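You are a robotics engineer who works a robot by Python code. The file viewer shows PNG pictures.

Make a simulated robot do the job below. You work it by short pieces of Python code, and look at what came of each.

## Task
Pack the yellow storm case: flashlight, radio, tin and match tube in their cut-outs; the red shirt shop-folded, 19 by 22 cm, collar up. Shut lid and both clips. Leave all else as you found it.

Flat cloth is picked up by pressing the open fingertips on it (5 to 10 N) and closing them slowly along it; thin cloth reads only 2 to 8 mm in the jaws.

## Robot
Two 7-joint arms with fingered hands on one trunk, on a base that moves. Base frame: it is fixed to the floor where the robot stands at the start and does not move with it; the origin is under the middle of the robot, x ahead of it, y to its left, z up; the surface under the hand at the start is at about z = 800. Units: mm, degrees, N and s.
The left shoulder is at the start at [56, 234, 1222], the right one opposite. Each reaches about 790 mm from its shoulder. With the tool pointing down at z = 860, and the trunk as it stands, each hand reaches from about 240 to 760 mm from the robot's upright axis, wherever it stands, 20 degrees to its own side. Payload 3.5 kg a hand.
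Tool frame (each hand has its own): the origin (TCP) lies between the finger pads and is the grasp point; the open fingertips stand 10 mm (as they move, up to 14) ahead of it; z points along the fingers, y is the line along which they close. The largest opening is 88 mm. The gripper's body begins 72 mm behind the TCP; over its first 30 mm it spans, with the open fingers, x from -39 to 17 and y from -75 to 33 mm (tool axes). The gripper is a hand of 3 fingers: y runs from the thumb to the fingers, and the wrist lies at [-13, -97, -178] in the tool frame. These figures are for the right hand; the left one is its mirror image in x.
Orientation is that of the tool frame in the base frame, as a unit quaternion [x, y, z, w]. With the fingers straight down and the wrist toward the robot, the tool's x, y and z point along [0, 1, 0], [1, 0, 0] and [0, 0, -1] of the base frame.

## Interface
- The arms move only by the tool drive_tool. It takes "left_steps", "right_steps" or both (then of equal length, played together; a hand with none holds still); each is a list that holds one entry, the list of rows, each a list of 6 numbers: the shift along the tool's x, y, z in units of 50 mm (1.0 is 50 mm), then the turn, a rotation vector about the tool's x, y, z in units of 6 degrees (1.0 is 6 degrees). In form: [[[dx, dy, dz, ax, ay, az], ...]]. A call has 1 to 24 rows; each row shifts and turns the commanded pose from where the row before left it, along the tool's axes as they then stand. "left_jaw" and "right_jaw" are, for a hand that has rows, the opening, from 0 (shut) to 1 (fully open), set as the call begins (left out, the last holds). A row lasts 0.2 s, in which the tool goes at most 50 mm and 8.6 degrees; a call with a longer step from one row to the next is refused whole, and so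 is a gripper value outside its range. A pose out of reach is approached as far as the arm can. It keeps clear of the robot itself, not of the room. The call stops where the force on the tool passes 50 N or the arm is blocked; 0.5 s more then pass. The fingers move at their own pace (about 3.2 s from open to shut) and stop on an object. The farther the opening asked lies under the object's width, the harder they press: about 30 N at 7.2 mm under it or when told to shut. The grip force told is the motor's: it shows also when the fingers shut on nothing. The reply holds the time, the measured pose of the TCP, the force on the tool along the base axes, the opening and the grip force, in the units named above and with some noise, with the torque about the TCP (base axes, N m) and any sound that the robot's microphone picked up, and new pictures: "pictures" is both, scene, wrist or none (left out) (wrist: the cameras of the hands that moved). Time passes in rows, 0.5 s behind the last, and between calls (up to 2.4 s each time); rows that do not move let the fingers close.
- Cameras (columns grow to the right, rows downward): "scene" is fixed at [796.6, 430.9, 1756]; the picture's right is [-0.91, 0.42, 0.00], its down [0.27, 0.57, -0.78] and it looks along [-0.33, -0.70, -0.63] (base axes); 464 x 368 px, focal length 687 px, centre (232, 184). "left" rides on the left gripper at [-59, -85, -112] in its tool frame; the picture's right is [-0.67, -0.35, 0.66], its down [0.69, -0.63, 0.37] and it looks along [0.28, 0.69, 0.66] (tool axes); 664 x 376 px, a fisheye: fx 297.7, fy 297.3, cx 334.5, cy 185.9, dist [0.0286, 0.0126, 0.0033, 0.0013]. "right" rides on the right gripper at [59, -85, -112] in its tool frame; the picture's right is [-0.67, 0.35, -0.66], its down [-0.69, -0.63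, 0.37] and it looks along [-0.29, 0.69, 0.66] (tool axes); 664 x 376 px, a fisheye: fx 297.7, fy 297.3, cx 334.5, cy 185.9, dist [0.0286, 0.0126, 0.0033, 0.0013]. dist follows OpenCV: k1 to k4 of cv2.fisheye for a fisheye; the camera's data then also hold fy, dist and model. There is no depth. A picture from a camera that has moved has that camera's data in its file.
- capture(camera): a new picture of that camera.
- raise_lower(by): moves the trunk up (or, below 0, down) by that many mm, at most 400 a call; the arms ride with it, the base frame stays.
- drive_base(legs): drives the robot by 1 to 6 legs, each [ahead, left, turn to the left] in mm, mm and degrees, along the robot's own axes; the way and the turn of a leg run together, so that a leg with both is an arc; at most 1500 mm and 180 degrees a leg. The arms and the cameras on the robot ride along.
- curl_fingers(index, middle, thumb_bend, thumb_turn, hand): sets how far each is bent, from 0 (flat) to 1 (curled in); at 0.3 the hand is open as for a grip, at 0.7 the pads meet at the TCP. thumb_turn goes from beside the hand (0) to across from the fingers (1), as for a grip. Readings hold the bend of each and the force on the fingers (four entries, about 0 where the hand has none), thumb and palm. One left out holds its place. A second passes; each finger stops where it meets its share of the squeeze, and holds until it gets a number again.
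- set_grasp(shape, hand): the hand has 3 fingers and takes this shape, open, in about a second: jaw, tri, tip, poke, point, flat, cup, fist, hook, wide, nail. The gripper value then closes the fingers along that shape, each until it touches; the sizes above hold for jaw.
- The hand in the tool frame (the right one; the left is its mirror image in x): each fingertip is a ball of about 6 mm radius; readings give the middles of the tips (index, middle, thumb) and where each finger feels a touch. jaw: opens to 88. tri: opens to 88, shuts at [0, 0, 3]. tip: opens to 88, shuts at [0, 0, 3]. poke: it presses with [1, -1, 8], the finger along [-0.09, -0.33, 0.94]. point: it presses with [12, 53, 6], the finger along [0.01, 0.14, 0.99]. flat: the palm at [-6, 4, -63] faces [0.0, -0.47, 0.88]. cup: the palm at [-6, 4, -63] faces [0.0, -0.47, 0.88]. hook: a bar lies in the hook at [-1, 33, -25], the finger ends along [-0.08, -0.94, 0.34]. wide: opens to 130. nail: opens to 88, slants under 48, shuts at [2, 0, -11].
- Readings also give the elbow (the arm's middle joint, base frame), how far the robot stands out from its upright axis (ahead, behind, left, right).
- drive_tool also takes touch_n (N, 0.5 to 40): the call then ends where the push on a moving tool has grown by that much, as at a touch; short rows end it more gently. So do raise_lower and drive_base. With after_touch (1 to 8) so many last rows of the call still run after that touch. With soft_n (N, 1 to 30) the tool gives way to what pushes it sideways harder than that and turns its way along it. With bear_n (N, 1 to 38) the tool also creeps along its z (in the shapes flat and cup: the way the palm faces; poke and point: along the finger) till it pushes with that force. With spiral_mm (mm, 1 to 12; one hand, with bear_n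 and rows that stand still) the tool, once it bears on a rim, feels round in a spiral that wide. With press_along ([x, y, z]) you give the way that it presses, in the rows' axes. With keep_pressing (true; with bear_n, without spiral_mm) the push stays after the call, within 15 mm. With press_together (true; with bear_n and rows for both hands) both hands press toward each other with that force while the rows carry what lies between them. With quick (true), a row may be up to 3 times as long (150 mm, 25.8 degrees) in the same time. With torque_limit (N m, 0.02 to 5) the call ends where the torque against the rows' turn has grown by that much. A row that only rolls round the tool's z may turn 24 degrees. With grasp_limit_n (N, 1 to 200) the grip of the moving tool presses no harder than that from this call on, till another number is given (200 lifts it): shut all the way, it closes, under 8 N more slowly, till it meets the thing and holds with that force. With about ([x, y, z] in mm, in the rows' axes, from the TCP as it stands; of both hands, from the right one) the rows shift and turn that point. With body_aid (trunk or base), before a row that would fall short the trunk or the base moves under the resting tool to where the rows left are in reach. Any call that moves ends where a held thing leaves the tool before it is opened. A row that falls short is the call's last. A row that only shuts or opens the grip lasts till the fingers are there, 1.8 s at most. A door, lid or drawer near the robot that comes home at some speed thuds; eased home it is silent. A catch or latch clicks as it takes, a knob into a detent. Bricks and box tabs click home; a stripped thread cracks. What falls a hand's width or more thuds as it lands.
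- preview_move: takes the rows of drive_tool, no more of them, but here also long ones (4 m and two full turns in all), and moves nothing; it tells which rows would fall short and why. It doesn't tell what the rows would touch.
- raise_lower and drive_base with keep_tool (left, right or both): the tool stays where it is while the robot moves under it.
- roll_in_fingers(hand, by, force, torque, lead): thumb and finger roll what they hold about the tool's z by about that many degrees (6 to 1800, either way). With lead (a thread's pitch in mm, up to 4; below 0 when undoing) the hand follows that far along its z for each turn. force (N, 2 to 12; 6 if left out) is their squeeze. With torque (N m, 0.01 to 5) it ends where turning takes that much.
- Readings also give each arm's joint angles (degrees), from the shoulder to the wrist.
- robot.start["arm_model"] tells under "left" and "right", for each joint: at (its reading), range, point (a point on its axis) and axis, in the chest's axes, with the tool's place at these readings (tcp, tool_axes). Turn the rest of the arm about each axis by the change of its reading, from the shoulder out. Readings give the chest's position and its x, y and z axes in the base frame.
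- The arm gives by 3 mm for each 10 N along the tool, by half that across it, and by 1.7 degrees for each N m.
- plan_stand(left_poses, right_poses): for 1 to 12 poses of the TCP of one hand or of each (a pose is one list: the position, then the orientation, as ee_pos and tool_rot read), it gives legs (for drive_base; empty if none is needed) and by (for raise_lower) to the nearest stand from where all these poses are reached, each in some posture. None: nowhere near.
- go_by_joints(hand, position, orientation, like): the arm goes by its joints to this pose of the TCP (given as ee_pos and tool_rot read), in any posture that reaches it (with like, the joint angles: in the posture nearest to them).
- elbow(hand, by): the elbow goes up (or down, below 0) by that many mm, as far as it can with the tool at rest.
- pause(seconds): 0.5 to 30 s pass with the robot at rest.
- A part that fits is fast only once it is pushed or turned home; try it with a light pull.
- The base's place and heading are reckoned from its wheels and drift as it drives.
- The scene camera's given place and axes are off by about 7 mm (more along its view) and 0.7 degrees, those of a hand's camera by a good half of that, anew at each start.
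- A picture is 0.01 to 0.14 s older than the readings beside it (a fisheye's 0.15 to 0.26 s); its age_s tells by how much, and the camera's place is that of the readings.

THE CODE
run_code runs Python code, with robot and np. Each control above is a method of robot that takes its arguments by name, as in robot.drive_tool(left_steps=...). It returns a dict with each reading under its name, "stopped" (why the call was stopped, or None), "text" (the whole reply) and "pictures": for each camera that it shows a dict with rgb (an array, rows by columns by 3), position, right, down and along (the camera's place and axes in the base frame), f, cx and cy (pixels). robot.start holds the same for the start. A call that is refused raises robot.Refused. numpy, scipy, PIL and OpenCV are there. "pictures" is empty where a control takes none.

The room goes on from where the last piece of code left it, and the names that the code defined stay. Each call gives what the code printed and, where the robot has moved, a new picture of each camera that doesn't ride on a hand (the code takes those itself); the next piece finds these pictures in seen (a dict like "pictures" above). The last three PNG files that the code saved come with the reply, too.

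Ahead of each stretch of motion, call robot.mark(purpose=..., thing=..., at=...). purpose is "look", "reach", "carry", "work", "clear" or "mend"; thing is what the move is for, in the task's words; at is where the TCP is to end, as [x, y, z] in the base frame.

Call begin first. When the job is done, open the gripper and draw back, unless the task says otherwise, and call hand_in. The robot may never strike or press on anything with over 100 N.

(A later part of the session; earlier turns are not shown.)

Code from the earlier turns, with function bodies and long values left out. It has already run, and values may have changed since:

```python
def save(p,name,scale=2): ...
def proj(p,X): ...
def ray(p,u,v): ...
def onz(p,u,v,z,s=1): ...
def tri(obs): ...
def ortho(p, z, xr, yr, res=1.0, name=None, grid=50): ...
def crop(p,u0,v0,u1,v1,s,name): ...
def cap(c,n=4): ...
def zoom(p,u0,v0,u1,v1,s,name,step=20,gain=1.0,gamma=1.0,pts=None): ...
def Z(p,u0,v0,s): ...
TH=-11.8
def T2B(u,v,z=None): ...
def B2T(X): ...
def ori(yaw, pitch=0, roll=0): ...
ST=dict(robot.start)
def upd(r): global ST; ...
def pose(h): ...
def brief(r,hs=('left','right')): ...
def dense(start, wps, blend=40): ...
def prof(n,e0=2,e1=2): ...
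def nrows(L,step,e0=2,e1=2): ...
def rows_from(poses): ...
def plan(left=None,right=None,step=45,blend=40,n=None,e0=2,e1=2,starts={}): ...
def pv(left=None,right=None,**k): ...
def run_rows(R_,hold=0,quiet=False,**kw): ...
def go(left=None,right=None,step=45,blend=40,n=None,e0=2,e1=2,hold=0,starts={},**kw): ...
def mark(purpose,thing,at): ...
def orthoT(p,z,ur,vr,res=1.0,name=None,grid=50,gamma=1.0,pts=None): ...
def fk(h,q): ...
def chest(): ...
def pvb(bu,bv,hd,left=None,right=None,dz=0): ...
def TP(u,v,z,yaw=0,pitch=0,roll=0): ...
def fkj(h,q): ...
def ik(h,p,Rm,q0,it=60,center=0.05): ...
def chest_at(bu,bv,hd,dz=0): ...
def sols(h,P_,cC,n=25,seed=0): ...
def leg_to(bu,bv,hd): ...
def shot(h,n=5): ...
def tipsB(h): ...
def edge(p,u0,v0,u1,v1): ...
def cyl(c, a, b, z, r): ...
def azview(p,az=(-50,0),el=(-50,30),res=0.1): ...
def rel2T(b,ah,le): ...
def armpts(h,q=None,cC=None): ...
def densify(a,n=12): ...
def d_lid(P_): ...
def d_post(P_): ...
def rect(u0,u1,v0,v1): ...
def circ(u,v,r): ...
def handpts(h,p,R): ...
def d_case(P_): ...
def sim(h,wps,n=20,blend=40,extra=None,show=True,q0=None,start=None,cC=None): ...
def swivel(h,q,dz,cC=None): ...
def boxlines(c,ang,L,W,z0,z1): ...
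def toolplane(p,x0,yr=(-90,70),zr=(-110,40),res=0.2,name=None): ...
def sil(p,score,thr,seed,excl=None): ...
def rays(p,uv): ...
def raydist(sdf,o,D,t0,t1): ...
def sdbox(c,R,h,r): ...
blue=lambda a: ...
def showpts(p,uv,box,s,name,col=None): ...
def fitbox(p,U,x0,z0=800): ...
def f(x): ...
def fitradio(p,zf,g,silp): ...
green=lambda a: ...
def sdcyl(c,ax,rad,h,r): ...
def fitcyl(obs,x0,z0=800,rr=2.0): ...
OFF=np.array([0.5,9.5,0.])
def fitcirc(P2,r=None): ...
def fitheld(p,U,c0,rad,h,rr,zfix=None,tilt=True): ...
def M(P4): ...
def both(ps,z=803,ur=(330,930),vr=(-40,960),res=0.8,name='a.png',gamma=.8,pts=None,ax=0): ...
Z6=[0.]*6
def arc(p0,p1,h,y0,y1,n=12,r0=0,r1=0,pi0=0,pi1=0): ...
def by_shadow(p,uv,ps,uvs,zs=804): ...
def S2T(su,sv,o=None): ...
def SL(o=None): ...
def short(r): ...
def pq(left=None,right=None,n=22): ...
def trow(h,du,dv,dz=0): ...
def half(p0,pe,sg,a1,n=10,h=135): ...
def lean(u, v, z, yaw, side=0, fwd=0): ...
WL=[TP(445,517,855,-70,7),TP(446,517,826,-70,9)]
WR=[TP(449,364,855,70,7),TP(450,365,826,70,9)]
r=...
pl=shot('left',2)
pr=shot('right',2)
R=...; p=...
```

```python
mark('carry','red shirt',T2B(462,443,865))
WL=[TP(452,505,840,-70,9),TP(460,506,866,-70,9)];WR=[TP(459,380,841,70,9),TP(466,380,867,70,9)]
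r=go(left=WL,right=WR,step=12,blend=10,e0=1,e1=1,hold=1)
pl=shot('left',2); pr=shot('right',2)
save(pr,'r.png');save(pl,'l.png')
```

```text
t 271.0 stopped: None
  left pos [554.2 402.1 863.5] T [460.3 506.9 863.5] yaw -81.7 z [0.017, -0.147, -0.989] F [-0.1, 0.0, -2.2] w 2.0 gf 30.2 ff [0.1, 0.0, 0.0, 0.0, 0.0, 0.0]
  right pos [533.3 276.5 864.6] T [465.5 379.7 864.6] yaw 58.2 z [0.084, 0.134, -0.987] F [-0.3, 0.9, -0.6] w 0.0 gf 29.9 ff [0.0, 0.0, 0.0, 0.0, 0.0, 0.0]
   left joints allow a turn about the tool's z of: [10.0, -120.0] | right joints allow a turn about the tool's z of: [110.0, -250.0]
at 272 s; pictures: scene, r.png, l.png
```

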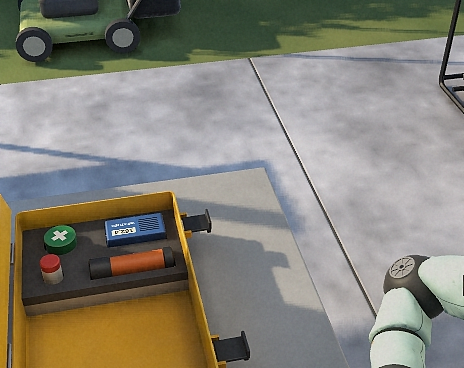

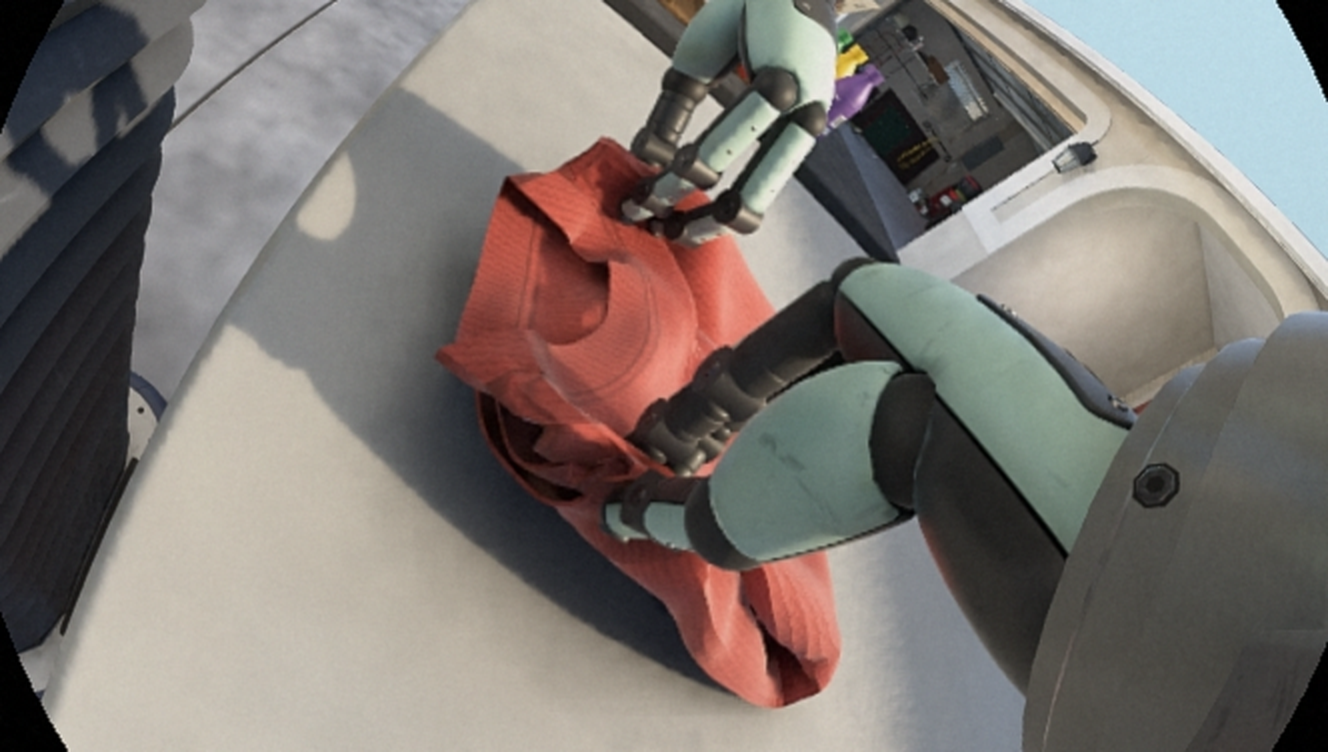

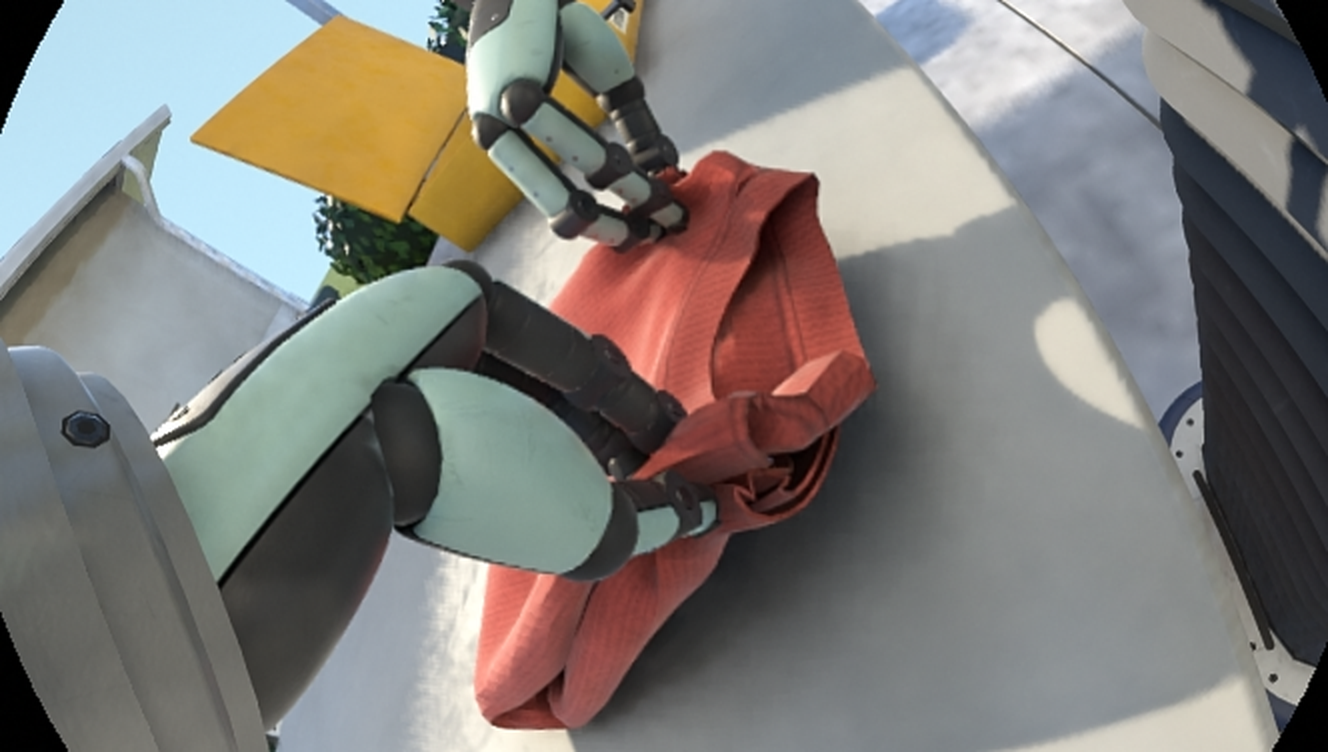

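```python
def pair(u,vc,z,half=63.5,yaw=70,pi=9,du=2.6):
    return TP(u-du,vc+half,z,-yaw,pi),TP(u+du,vc-half,z,yaw,pi)
P=[pair(490,443,925),pair(540,443,975),pair(590,443,1030),pair(620,443,1125)]
print(pq([a for a,b in P],[b for a,b in P]))
sim('left',[a for a,b in P],6);sim('right',[b for a,b in P],6)
```

```text
every row is in reach
[460. 507. 864.] [ 55.  56. -78. 119.  61. -36.  22.] e0 elb [ 343.  887. 1107.] arm-lid 742 post 1578 | hand-lid 603 case 455
[482. 507. 911.] [ 63.  58. -77. 120.  71. -37.  20.] e0 elb [ 357.  888. 1143.] arm-lid 736 post 1569 | hand-lid 591 case 453
[513. 506. 951.] [ 70.  60. -77. 117.  85. -38.  13.] e0 elb [ 370.  883. 1175.] arm-lid 724 post 1554 | hand-lid 576 case 452
[549. 506. 988.] [ 76.  59. -75. 110.  99. -41.   4.] e0 elb [ 380.  874. 1198.] arm-lid 710 post 1538 | hand-lid 560 case 456
[ 582.  506. 1028.] [ 80.  57. -72. 103. 111. -47.  -1.] e0 elb [ 389.  863. 1212.] arm-lid 698 post 1525 | hand-lid 548 case 466
[ 602.  506. 1075.] [ 83.  57. -68.  98. 119. -54.  -2.] e0 elb [ 396.  854. 1228.] arm-lid 694 post 1516 | hand-lid 544 case 481
[ 617.  506. 1125.] [ 87.  55. -64.  92. 125. -62.  -2.] e0 elb [ 402.  843. 1246.] arm-lid 692 post 1510 | hand-lid 542 case 501
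[465. 380. 865.] [ 35.  51. -54. 119.  72. -52.   8.] e0 elb [ 298.    7. 1041.] arm-lid 536 post 1209 | hand-lid 507 case 297
[487. 380. 911.] [ 42.  53. -52. 120.  80. -55.  10.] e0 elb [ 321.    6. 1069.] arm-lid 526 post 1190 | hand-lid 496 case 302
[519. 380. 951.] [ 50.  54. -51. 116.  89. -58.   9.] e0 elb [ 345.   11. 1096.] arm-lid 508 post 1177 | hand-lid 479 case 311
[555. 379. 989.] [ 57.  54. -50. 110.  98. -61.   6.] e0 elb [ 366.   21. 1120.] arm-lid 488 post 1168 | hand-lid 459 case 325
[ 587.  380. 1029.] [ 63.  53. -49. 103. 106. -65.   4.] e0 elb [ 384.   34. 1142.] arm-lid 471 post 1162 | hand-lid 442 case 342
[ 607.  380. 1076.] [ 69.  52. -47.  98. 113. -70.   4.] e0 elb [ 398.   45. 1168.] arm-lid 465 post 1158 | hand-lid 436 case 361
[ 623.  380. 1125.] [ 76.  51. -46.  92. 119. -76.   5.] e0 elb [ 409.   57. 1195.] arm-lid 463 post 1156 | hand-lid 434 case 385
at 274 s; pictures: scene
```

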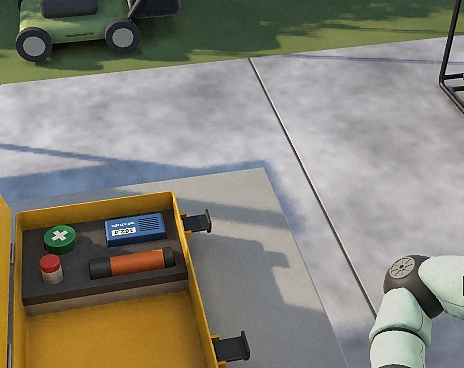

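```python
mark('carry','red shirt',T2B(620,443,1120))
P=[pair(490,443,925),pair(540,443,975),pair(590,443,1030),pair(620,443,1120)]
r=go(left=[a for a,b in P],right=[b for a,b in P],step=22,blend=30,e0=2,e1=3,hold=1)
pl=shot('left',2); pr=shot('right',2)
save(pr,'r.png');save(pl,'l.png')
```

```text
t 278.6 stopped: None
  left pos [ 707.1  370.4 1119.9] T [ 616.4  507.2 1119.9] yaw -81.7 z [0.027, -0.154, -0.988] F [0.0, -0.5, -2.5] w 2.0 gf 30.4 ff [0.0, 0.0, 0.0, 0.0, 0.0, 0.0]
  right pos [ 688.4  244.  1118.7] T [ 624.   379.6 1118.7] yaw 58.1 z [0.08, 0.127, -0.989] F [-1.0, 0.0, -0.5] w 0.0 gf 30.0 ff [0.0, 0.1, 0.0, 0.0, 0.1, 0.0]
   left joints allow a turn about the tool's z of: [70.0, -160.0] | right joints allow a turn about the tool's z of: [160.0, -70.0]
at 279 s; pictures: scene, r.png, l.png
```

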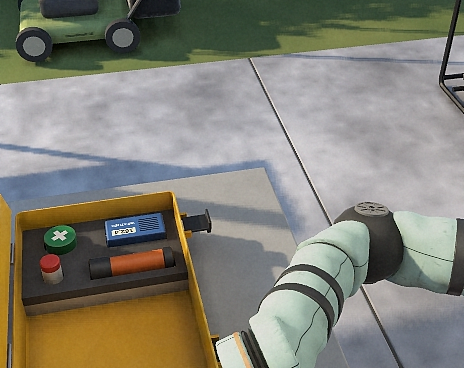

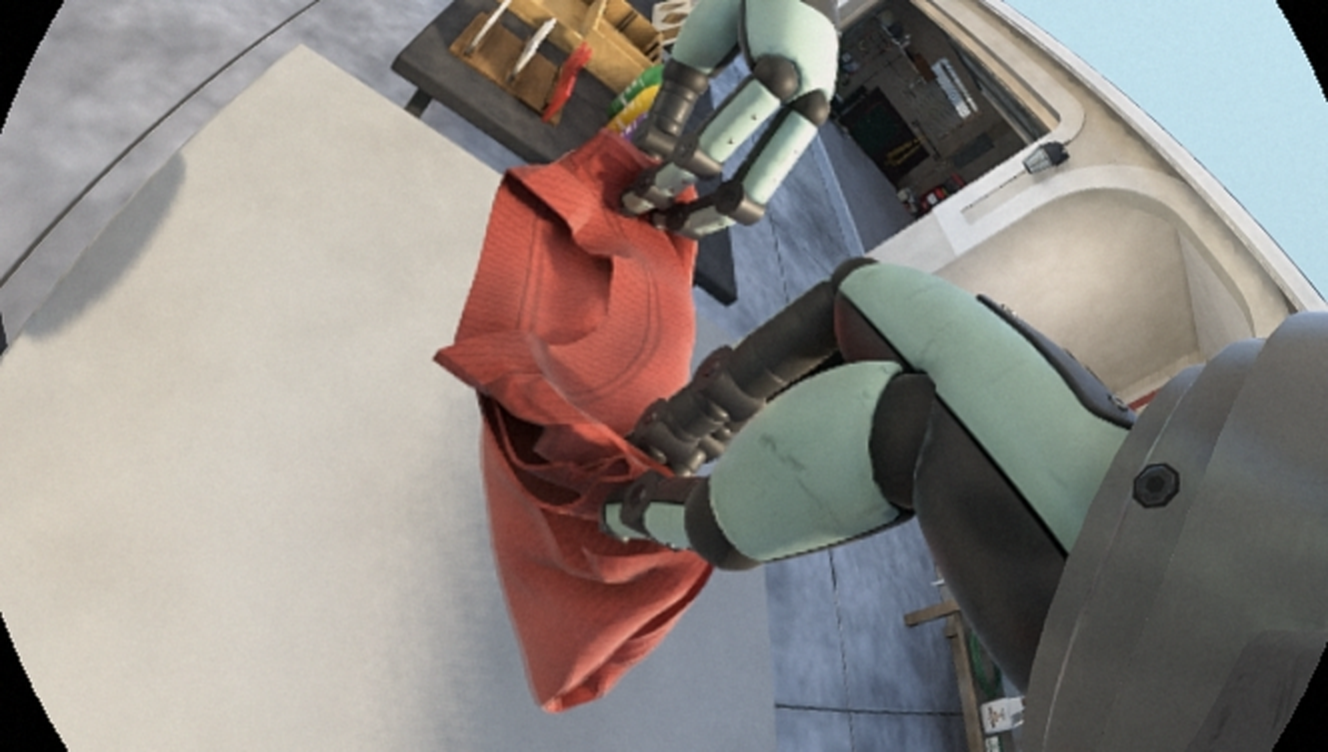

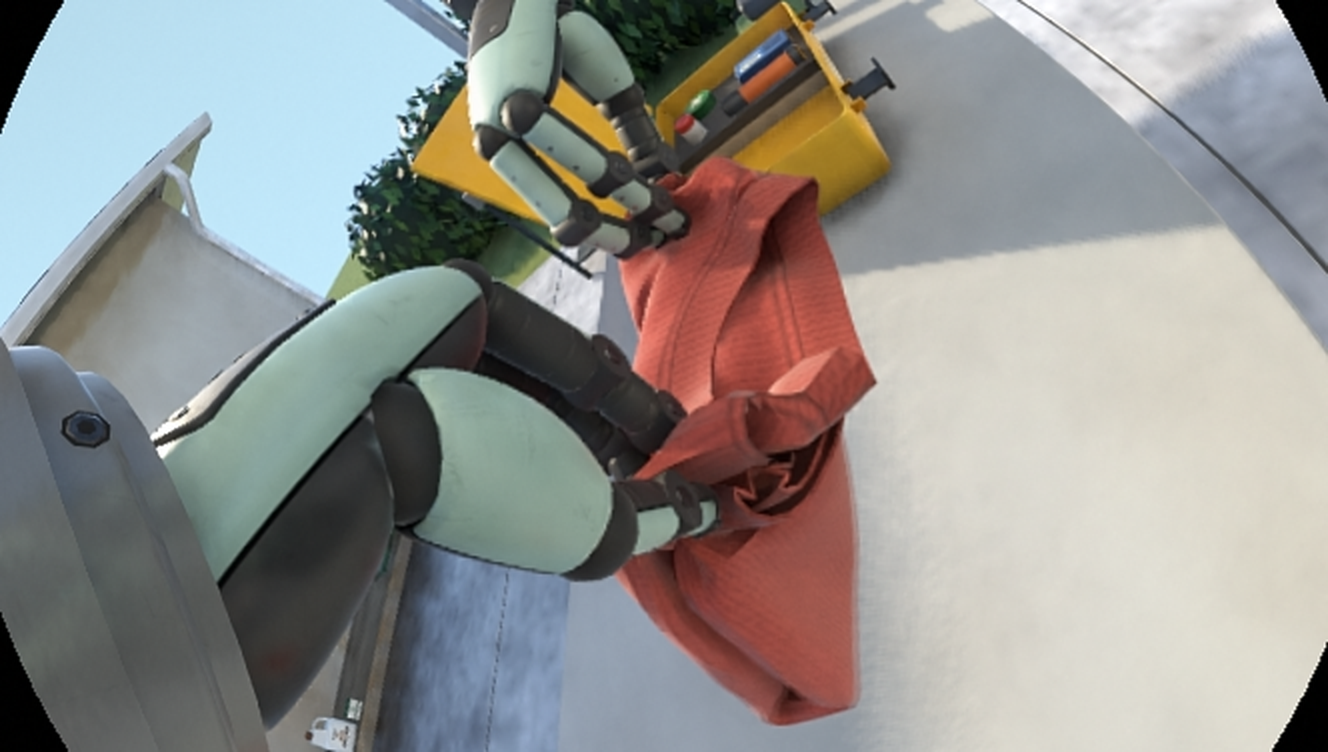

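```python
def onv(p,u,v,V,s=1):
    if s!=1: u=(u+.5)/s-.5;v=(v+.5)/s-.5
    d=B2T(np.array(p['position'])+100*ray(p,u,v))-B2T(p['position']);o=B2T(p['position']);return o+d*(V-o[1])/d[1]
for z in (900,920,940,960): print(z,B2T(onz(pl,855,706,z,2)).round(0),B2T(onz(pl,772,723,z,2)).round(0),B2T(onz(pr,550,712,z,2)).round(0),B2T(onz(pr,605,695,z,2)).round(0))
leg=leg_to(150,-137,TH+0.3);print(leg)
```

```text
900 [694. 537. 900.] [752. 539. 900.] [744. 350. 900.] [786. 367. 900.]
920 [684. 540. 920.] [738. 542. 920.] [731. 348. 920.] [770. 363. 920.]
940 [673. 543. 940.] [724. 544. 940.] [718. 345. 940.] [754. 359. 940.]
960 [662. 546. 960.] [709. 547. 960.] [704. 342. 960.] [738. 355. 960.]
[53.933535882726275, -581.0832656606351, -0.1999999999999993]
at 279 s; pictures: none, as the robot has not moved
```

```python
mark('carry','red shirt',T2B(678,-137,1120))
r=upd(robot.drive_base(legs=[leg]));brief(r)
print(B2T([*ST['robot x, y, heading'][:2],0]),ST['robot x, y, heading'])
pl=shot('left',3); pr=shot('right',3)
save(pr,'r.png');save(pl,'l.png')
both([pl,pr],902,(480,950),(-500,80),0.85,'c.png',ax=1)
```

```text
t 282.6 stopped: None
  left pos [ 641.3 -210.3 1120.2] T [ 670.8  -74.7 1120.2] yaw -82.4 z [0.026, -0.156, -0.987] F [0.4, -1.4, -1.5] w 2.0 gf 30.2 ff [0.0, 0.0, 0.1, 0.0, 0.0, 0.0]
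  right pos [ 621.9 -336.5 1119.3] T [ 677.6 -202.2 1119.3] yaw 57.5 z [0.079, 0.127, -0.989] F [0.4, -1.0, -0.4] w 0.0 gf 30.2 ff [0.0, 0.0, 0.1, 0.0, 0.1, 0.1]
[ 147.3 -133.     0. ] [117.0, -160.3, -11.9]
at 283 s; pictures: scene, r.png, l.png, c.png
```

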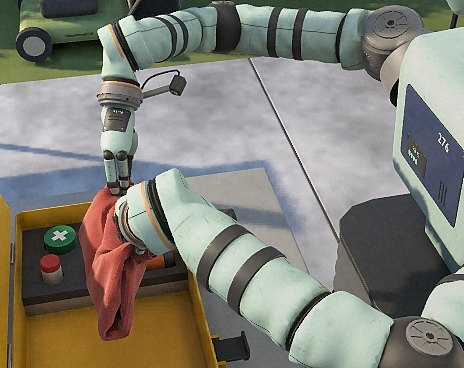

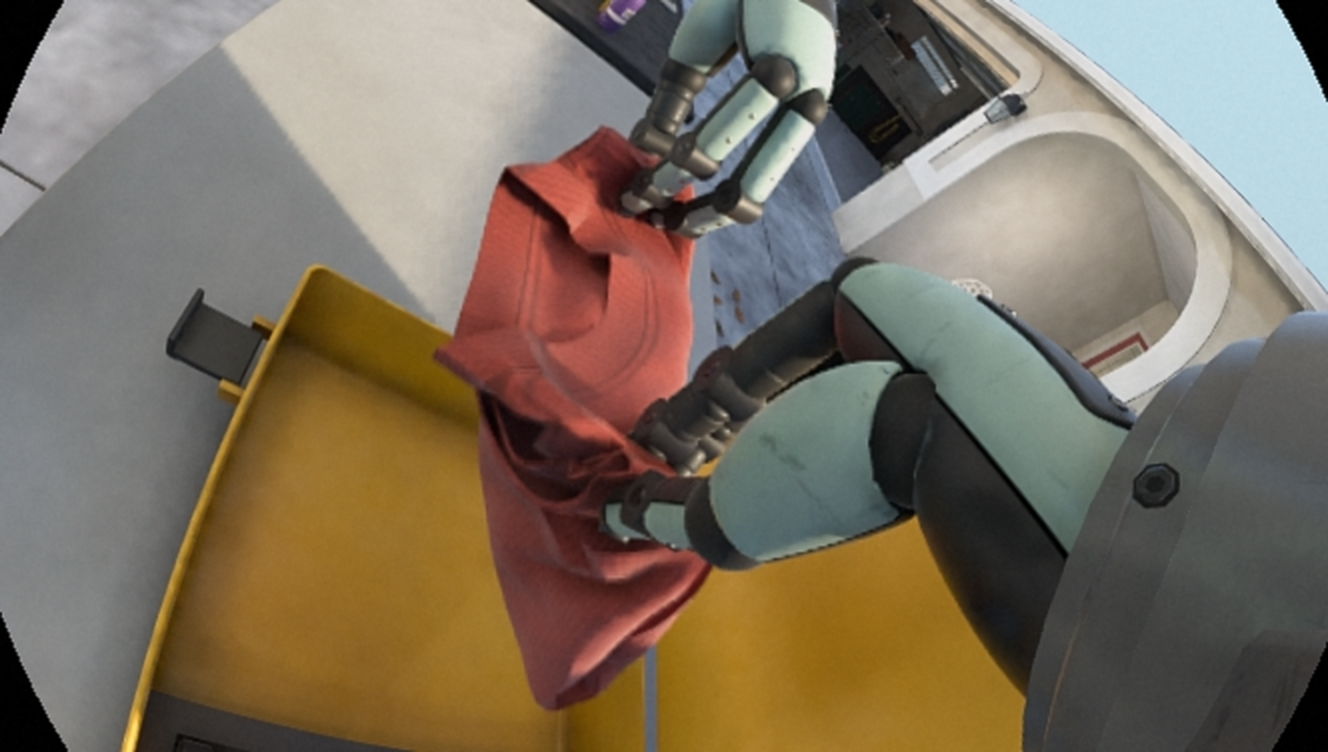

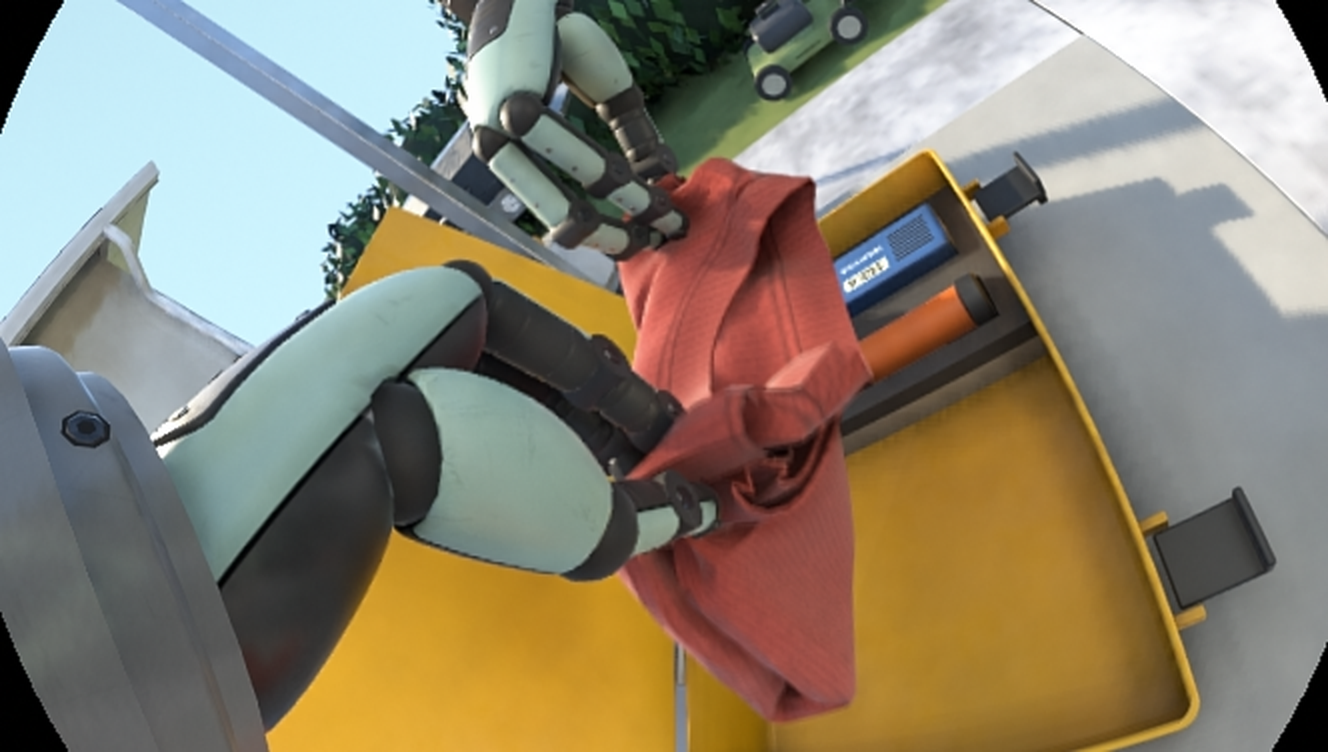

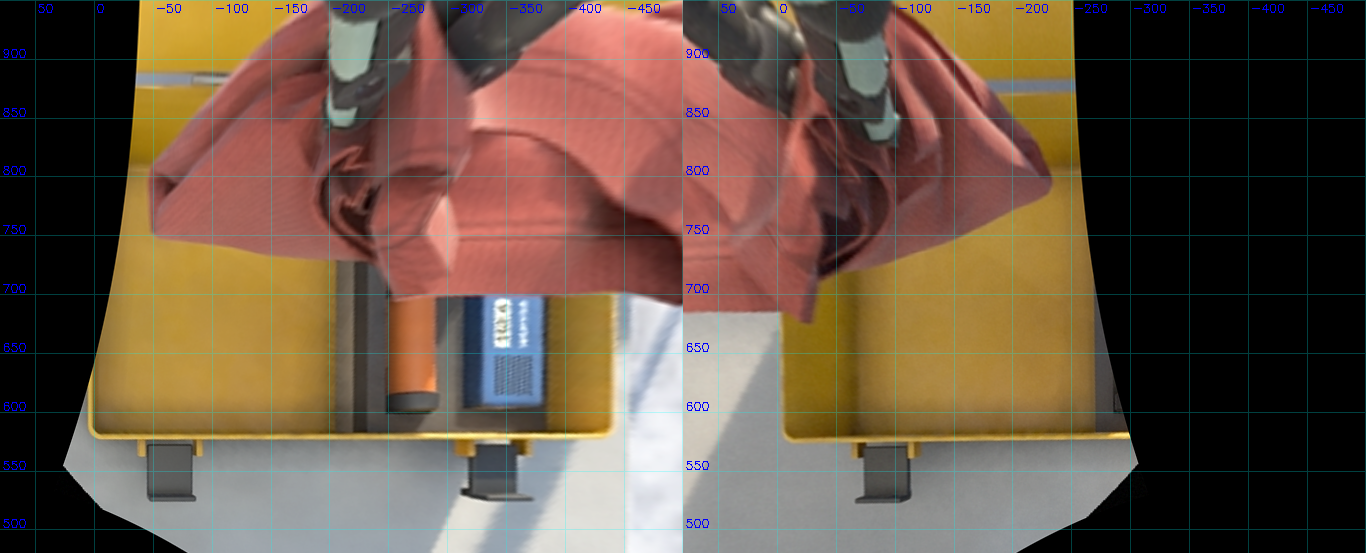

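```python
print(OFF)
P=[pair(735,-138,1060),pair(745,-138,990),pair(715,-138,935,yaw=68,pi=5),pair(688,-138,885,yaw=66,pi=0),pair(677,-138,830,yaw=65,pi=-4)]
print(pq([a for a,b in P],[b for a,b in P]))
sim('left',[a for a,b in P],8);sim('right',[b for a,b in P],8)
```

```text
[0.5 9.5 0. ]
every row is in reach
[ 671.  -75. 1120.] [ 88.  56. -66.  93. 125. -60.  -2.] e0 elb [ 459.  267. 1248.] arm-lid 317 post 973 | hand-lid 244 case 207
[ 700.  -75. 1091.] [ 84.  51. -64.  85. 124. -62.  -7.] e0 elb [ 471.  250. 1222.] arm-lid 281 post 957 | hand-lid 207 case 178
[ 726.  -75. 1060.] [ 80.  46. -62.  77. 122. -63. -13.] e0 elb [ 479.  233. 1197.] arm-lid 249 post 943 | hand-lid 175 case 146
[ 738.  -74. 1022.] [ 76.  42. -60.  72. 120. -62. -17.] e0 elb [ 480.  222. 1169.] arm-lid 227 post 937 | hand-lid 153 case 108
[736. -74. 982.] [ 72.  40. -59.  71. 115. -61. -18.] e0 elb [ 477.  218. 1145.] arm-lid 220 post 936 | hand-lid 145 case 69
[718. -74. 945.] [ 69.  40. -60.  75. 109. -58. -14.] e0 elb [ 470.  223. 1128.] arm-lid 228 post 941 | hand-lid 150 case 35
[698. -74. 909.] [ 66.  39. -63.  79. 102. -56.  -8.] e0 elb [ 464.  225. 1114.] arm-lid 238 post 945 | hand-lid 158 case 1
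[683. -74. 871.] [ 64.  38. -65.  79.  96. -56.  -4.] e0 elb [ 460.  221. 1099.] arm-lid 243 post 946 | hand-lid 167 case 0
[674. -74. 830.] [ 61.  34. -67.  75.  91. -55.  -4.] e0 elb [ 456.  209. 1080.] arm-lid 239 post 944 | hand-lid 169 case 0
[ 678. -202. 1119.] [ 75.  51. -47.  92. 119. -76.   4.] e0 elb [ 461. -522. 1194.] arm-lid 311 post 728 | hand-lid 235 case 206
[ 707. -202. 1090.] [ 73.  46. -46.  84. 117. -76.  -3.] e0 elb [ 468. -505. 1175.] arm-lid 275 post 708 | hand-lid 200 case 177
[ 732. -202. 1059.] [ 72.  41. -45.  75. 116. -76. -10.] e0 elb [ 474. -486. 1156.] arm-lid 243 post 689 | hand-lid 168 case 145
[ 743. -201. 1021.] [ 69.  38. -44.  70. 113. -74. -15.] e0 elb [ 474. -474. 1134.] arm-lid 222 post 681 | hand-lid 148 case 107
[ 740. -202.  981.] [ 65.  36. -44.  70. 109. -72. -17.] e0 elb [ 468. -470. 1112.] arm-lid 215 post 684 | hand-lid 140 case 69
[ 723. -202.  945.] [ 61.  36. -45.  74. 104. -70. -14.] e0 elb [ 458. -476. 1094.] arm-lid 223 post 702 | hand-lid 145 case 34
[ 703. -202.  908.] [ 58.  36. -48.  77.  98. -68. -10.] e0 elb [ 448. -480. 1079.] arm-lid 233 post 722 | hand-lid 153 case 1
[ 688. -202.  870.] [ 55.  34. -51.  78.  92. -67.  -7.] e0 elb [ 442. -477. 1064.] arm-lid 237 post 738 | hand-lid 162 case 0
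[ 680. -202.  830.] [ 53.  32. -52.  74.  88. -65.  -7.] e0 elb [ 436. -466. 1049.] arm-lid 234 post 749 | hand-lid 163 case 0
at 284 s; pictures: scene
```

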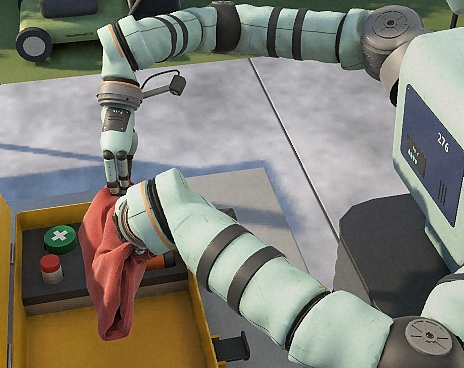

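```python
mark('carry','red shirt',T2B(742,-138,990))
P=[pair(728,-138,1070),pair(742,-138,990)]
r=go(left=[a for a,b in P],right=[b for a,b in P],step=20,blend=30,e0=2,e1=3,hold=1)
pl=shot('left',2); pr=shot('right',2);ps=cap('scene',3)
save(pr,'r.png');save(pl,'l.png');zoom(ps,0,180,260,368,5,'s.png',gamma=.8)
```

```text
t 287.0 stopped: None
  left pos [ 708.7 -225.9  989.7] T [739.9 -76.2 989.7] yaw -82.0 z [0.025, -0.152, -0.988] F [-0.5, -0.4, 0.1] w 2.0 gf 30.6 ff [0.1, 0.0, 0.0, 0.0, 0.0, 0.0]
  right pos [ 688.2 -351.1  989.6] T [ 745.5 -202.9  989.6] yaw 58.1 z [0.081, 0.139, -0.987] F [-1.2, 0.0, 1.0] w 0.0 gf 29.9 ff [0.1, 0.0, 0.1, 0.0, 0.0, 0.0]
   left joints allow a turn about the tool's z of: [40.0, -20.0] | right joints allow a turn about the tool's z of: [140.0, -40.0]
at 288 s; pictures: scene, r.png, l.png, s.png
```

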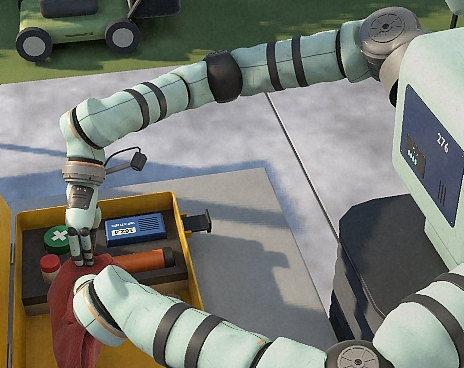

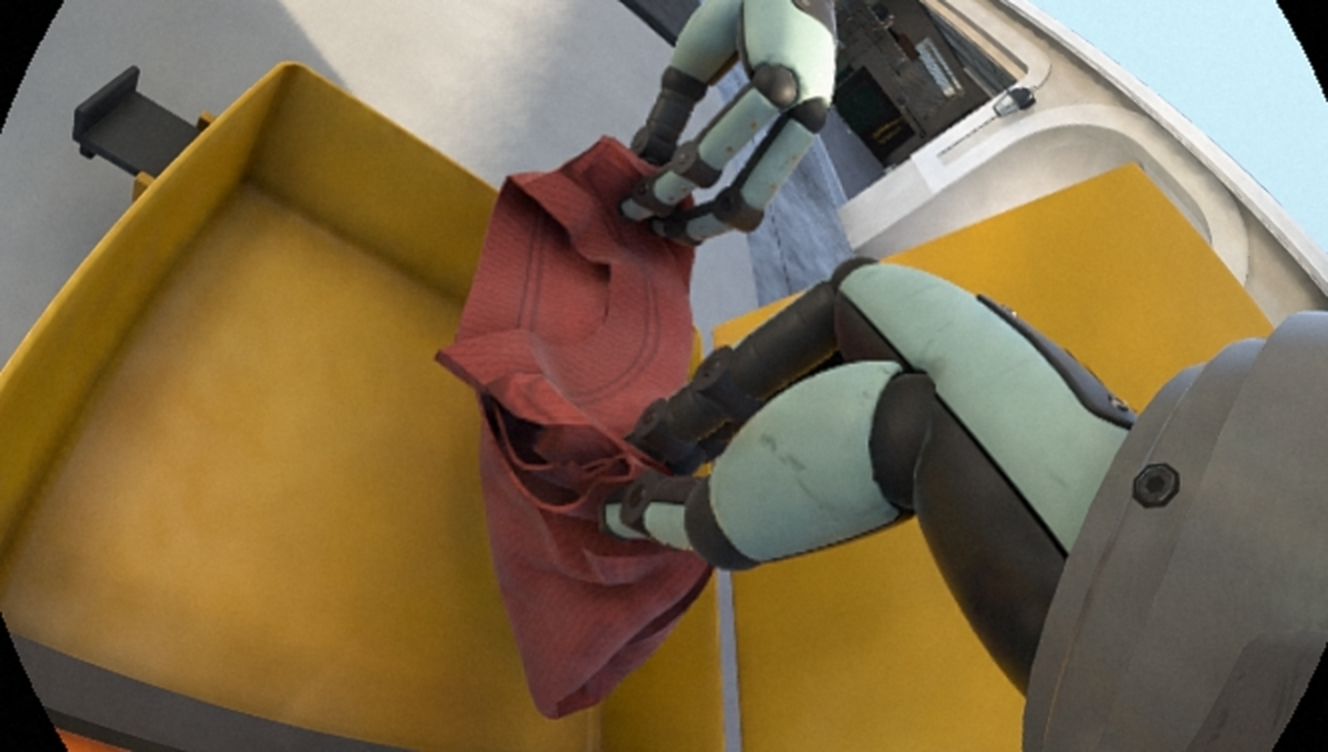

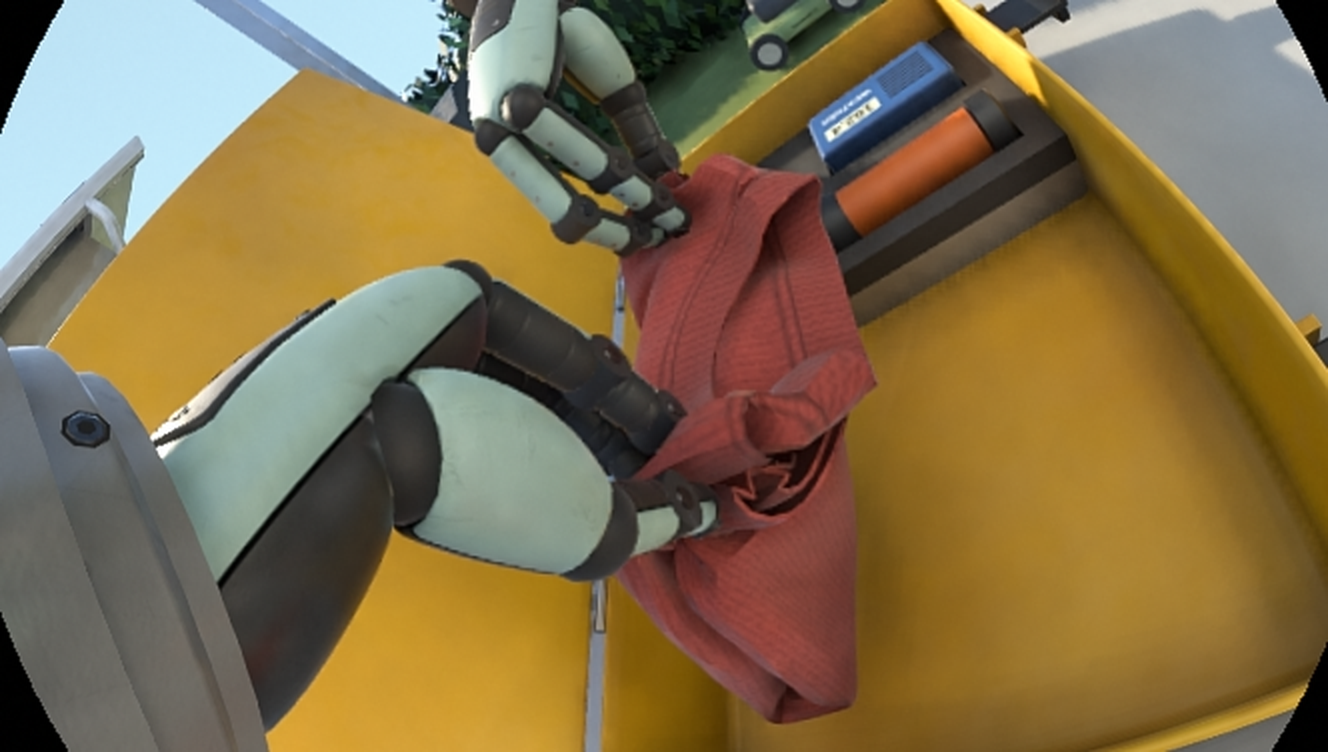

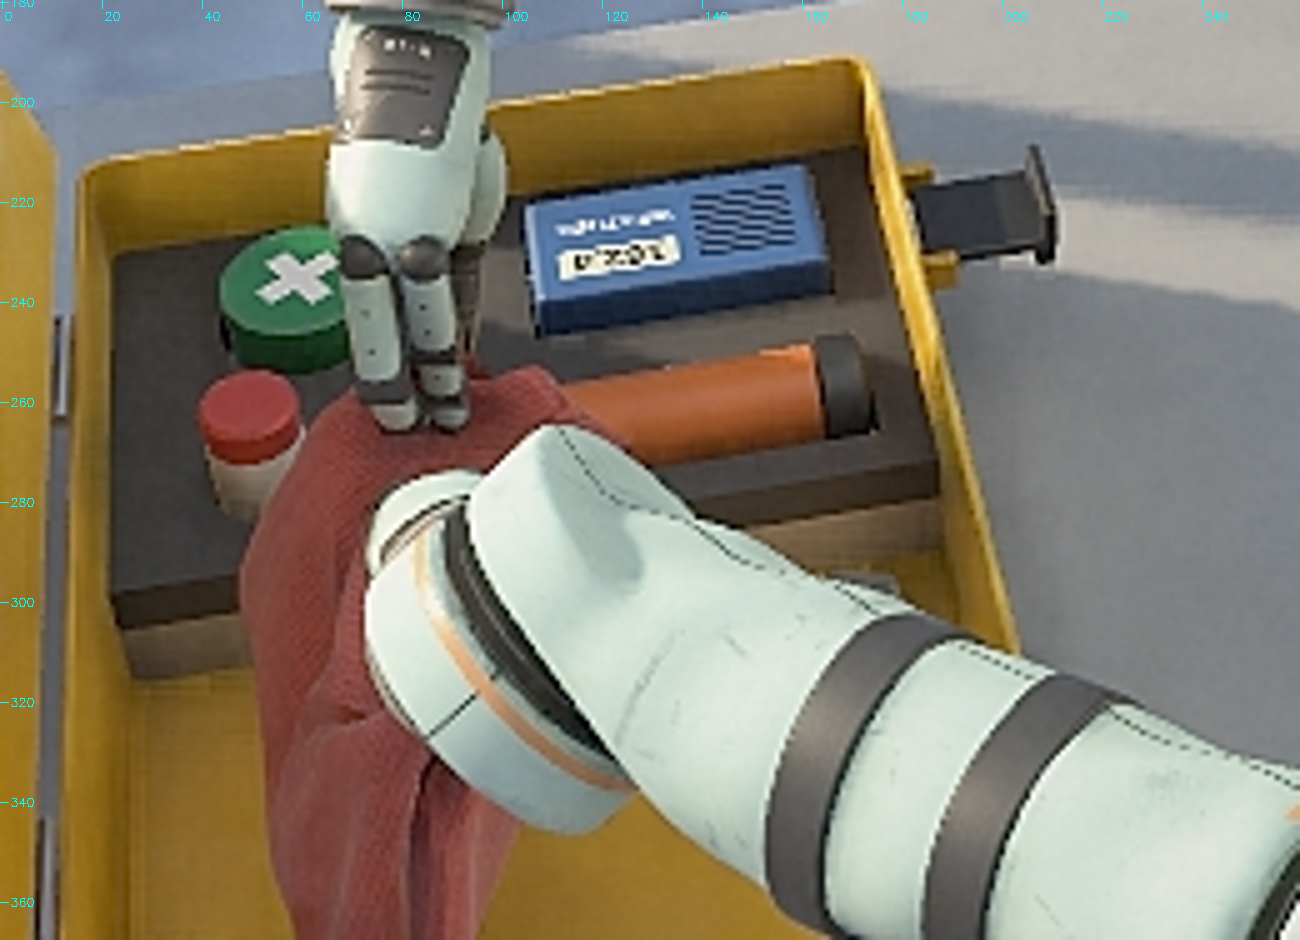

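```python
q=dict(pl);q['position']=np.array(pl['position'])+(np.array([641.3,-210.3,1120.2])-pose('left')[0])
for a,b in [((772,723),(101,339)),((855,706),(127,337))]:
    X,e=tri([(q,*a,2),(ps,*b)]);print(B2T(X).round(0),e,(B2T(X)-[670.8,-74.7,1120.2]).round(0))
# scene-camera offset: right fingertips
p,R=pose('right');print([proj(ps,p+R.apply(t)).round(1) for t in ST['right_fingertips']])
print(B2T(onz(ps,15,217,902)),B2T(onz(ps,170,192,902)),B2T(onz(ps,10,360,902)))
```

```text
[ 731.  -29. 1005.] [0.5, 0.5] [  61.   46. -115.]
[697. -31. 998.] [0.4, 0.4] [  26.   44. -123.]
[array([ 86.7, 264. ]), array([ 79. , 263.4]), array([ 86. , 257.6])]
[ 870.4 -434.   902. ] [ 578.  -440.9  902. ] [ 873.3 -105.7  902. ]
at 288 s; pictures: none, as the robot has not moved
```

```python
P=[pair(778,-138,965,yaw=68,pi=9),pair(778,-138,942,yaw=68,pi=8),pair(745,-138,915,yaw=68,pi=5),pair(708,-138,880,yaw=66,pi=2),pair(690,-138,855,yaw=66,pi=0)]
t=pq([a for a,b in P],[b for a,b in P]);print(t)
if 'every row' in t:
    mark('carry','red shirt',T2B(690,-138,855))
    r=go(left=[a for a,b in P],right=[b for a,b in P],step=14,blend=14,e0=2,e1=2,hold=1)
pl=shot('left',2); pr=shot('right',2);ps=cap('scene',3)
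save(pr,'r.png');save(pl,'l.png');zoom(ps,0,180,260,368,5,'s.png',gamma=.8)
```

```text
every row is in reach
t 291.4 stopped: None
  left pos [ 657.3 -213.4  855.2] T [687.  -74.5 855.2] yaw -77.7 z [-0.004, -0.0, -1.0] F [0.5, -1.8, 0.4] w 1.7 gf 30.4 ff [0.0, 0.0, 0.1, 0.0, 0.0, 0.1]
  right pos [ 637.1 -339.4  854.5] T [ 693.  -201.9  854.5] yaw 54.3 z [0.006, -0.002, -1.0] F [0.3, -0.9, 1.8] w 0.0 gf 29.5 ff [0.0, 0.0, 0.0, 0.1, 0.0, 0.0]
   left joints allow a turn about the tool's z of: [60.0, -10.0] | right joints allow a turn about the tool's z of: [160.0, -50.0]
at 292 s; pictures: scene, r.png, l.png, s.png
```

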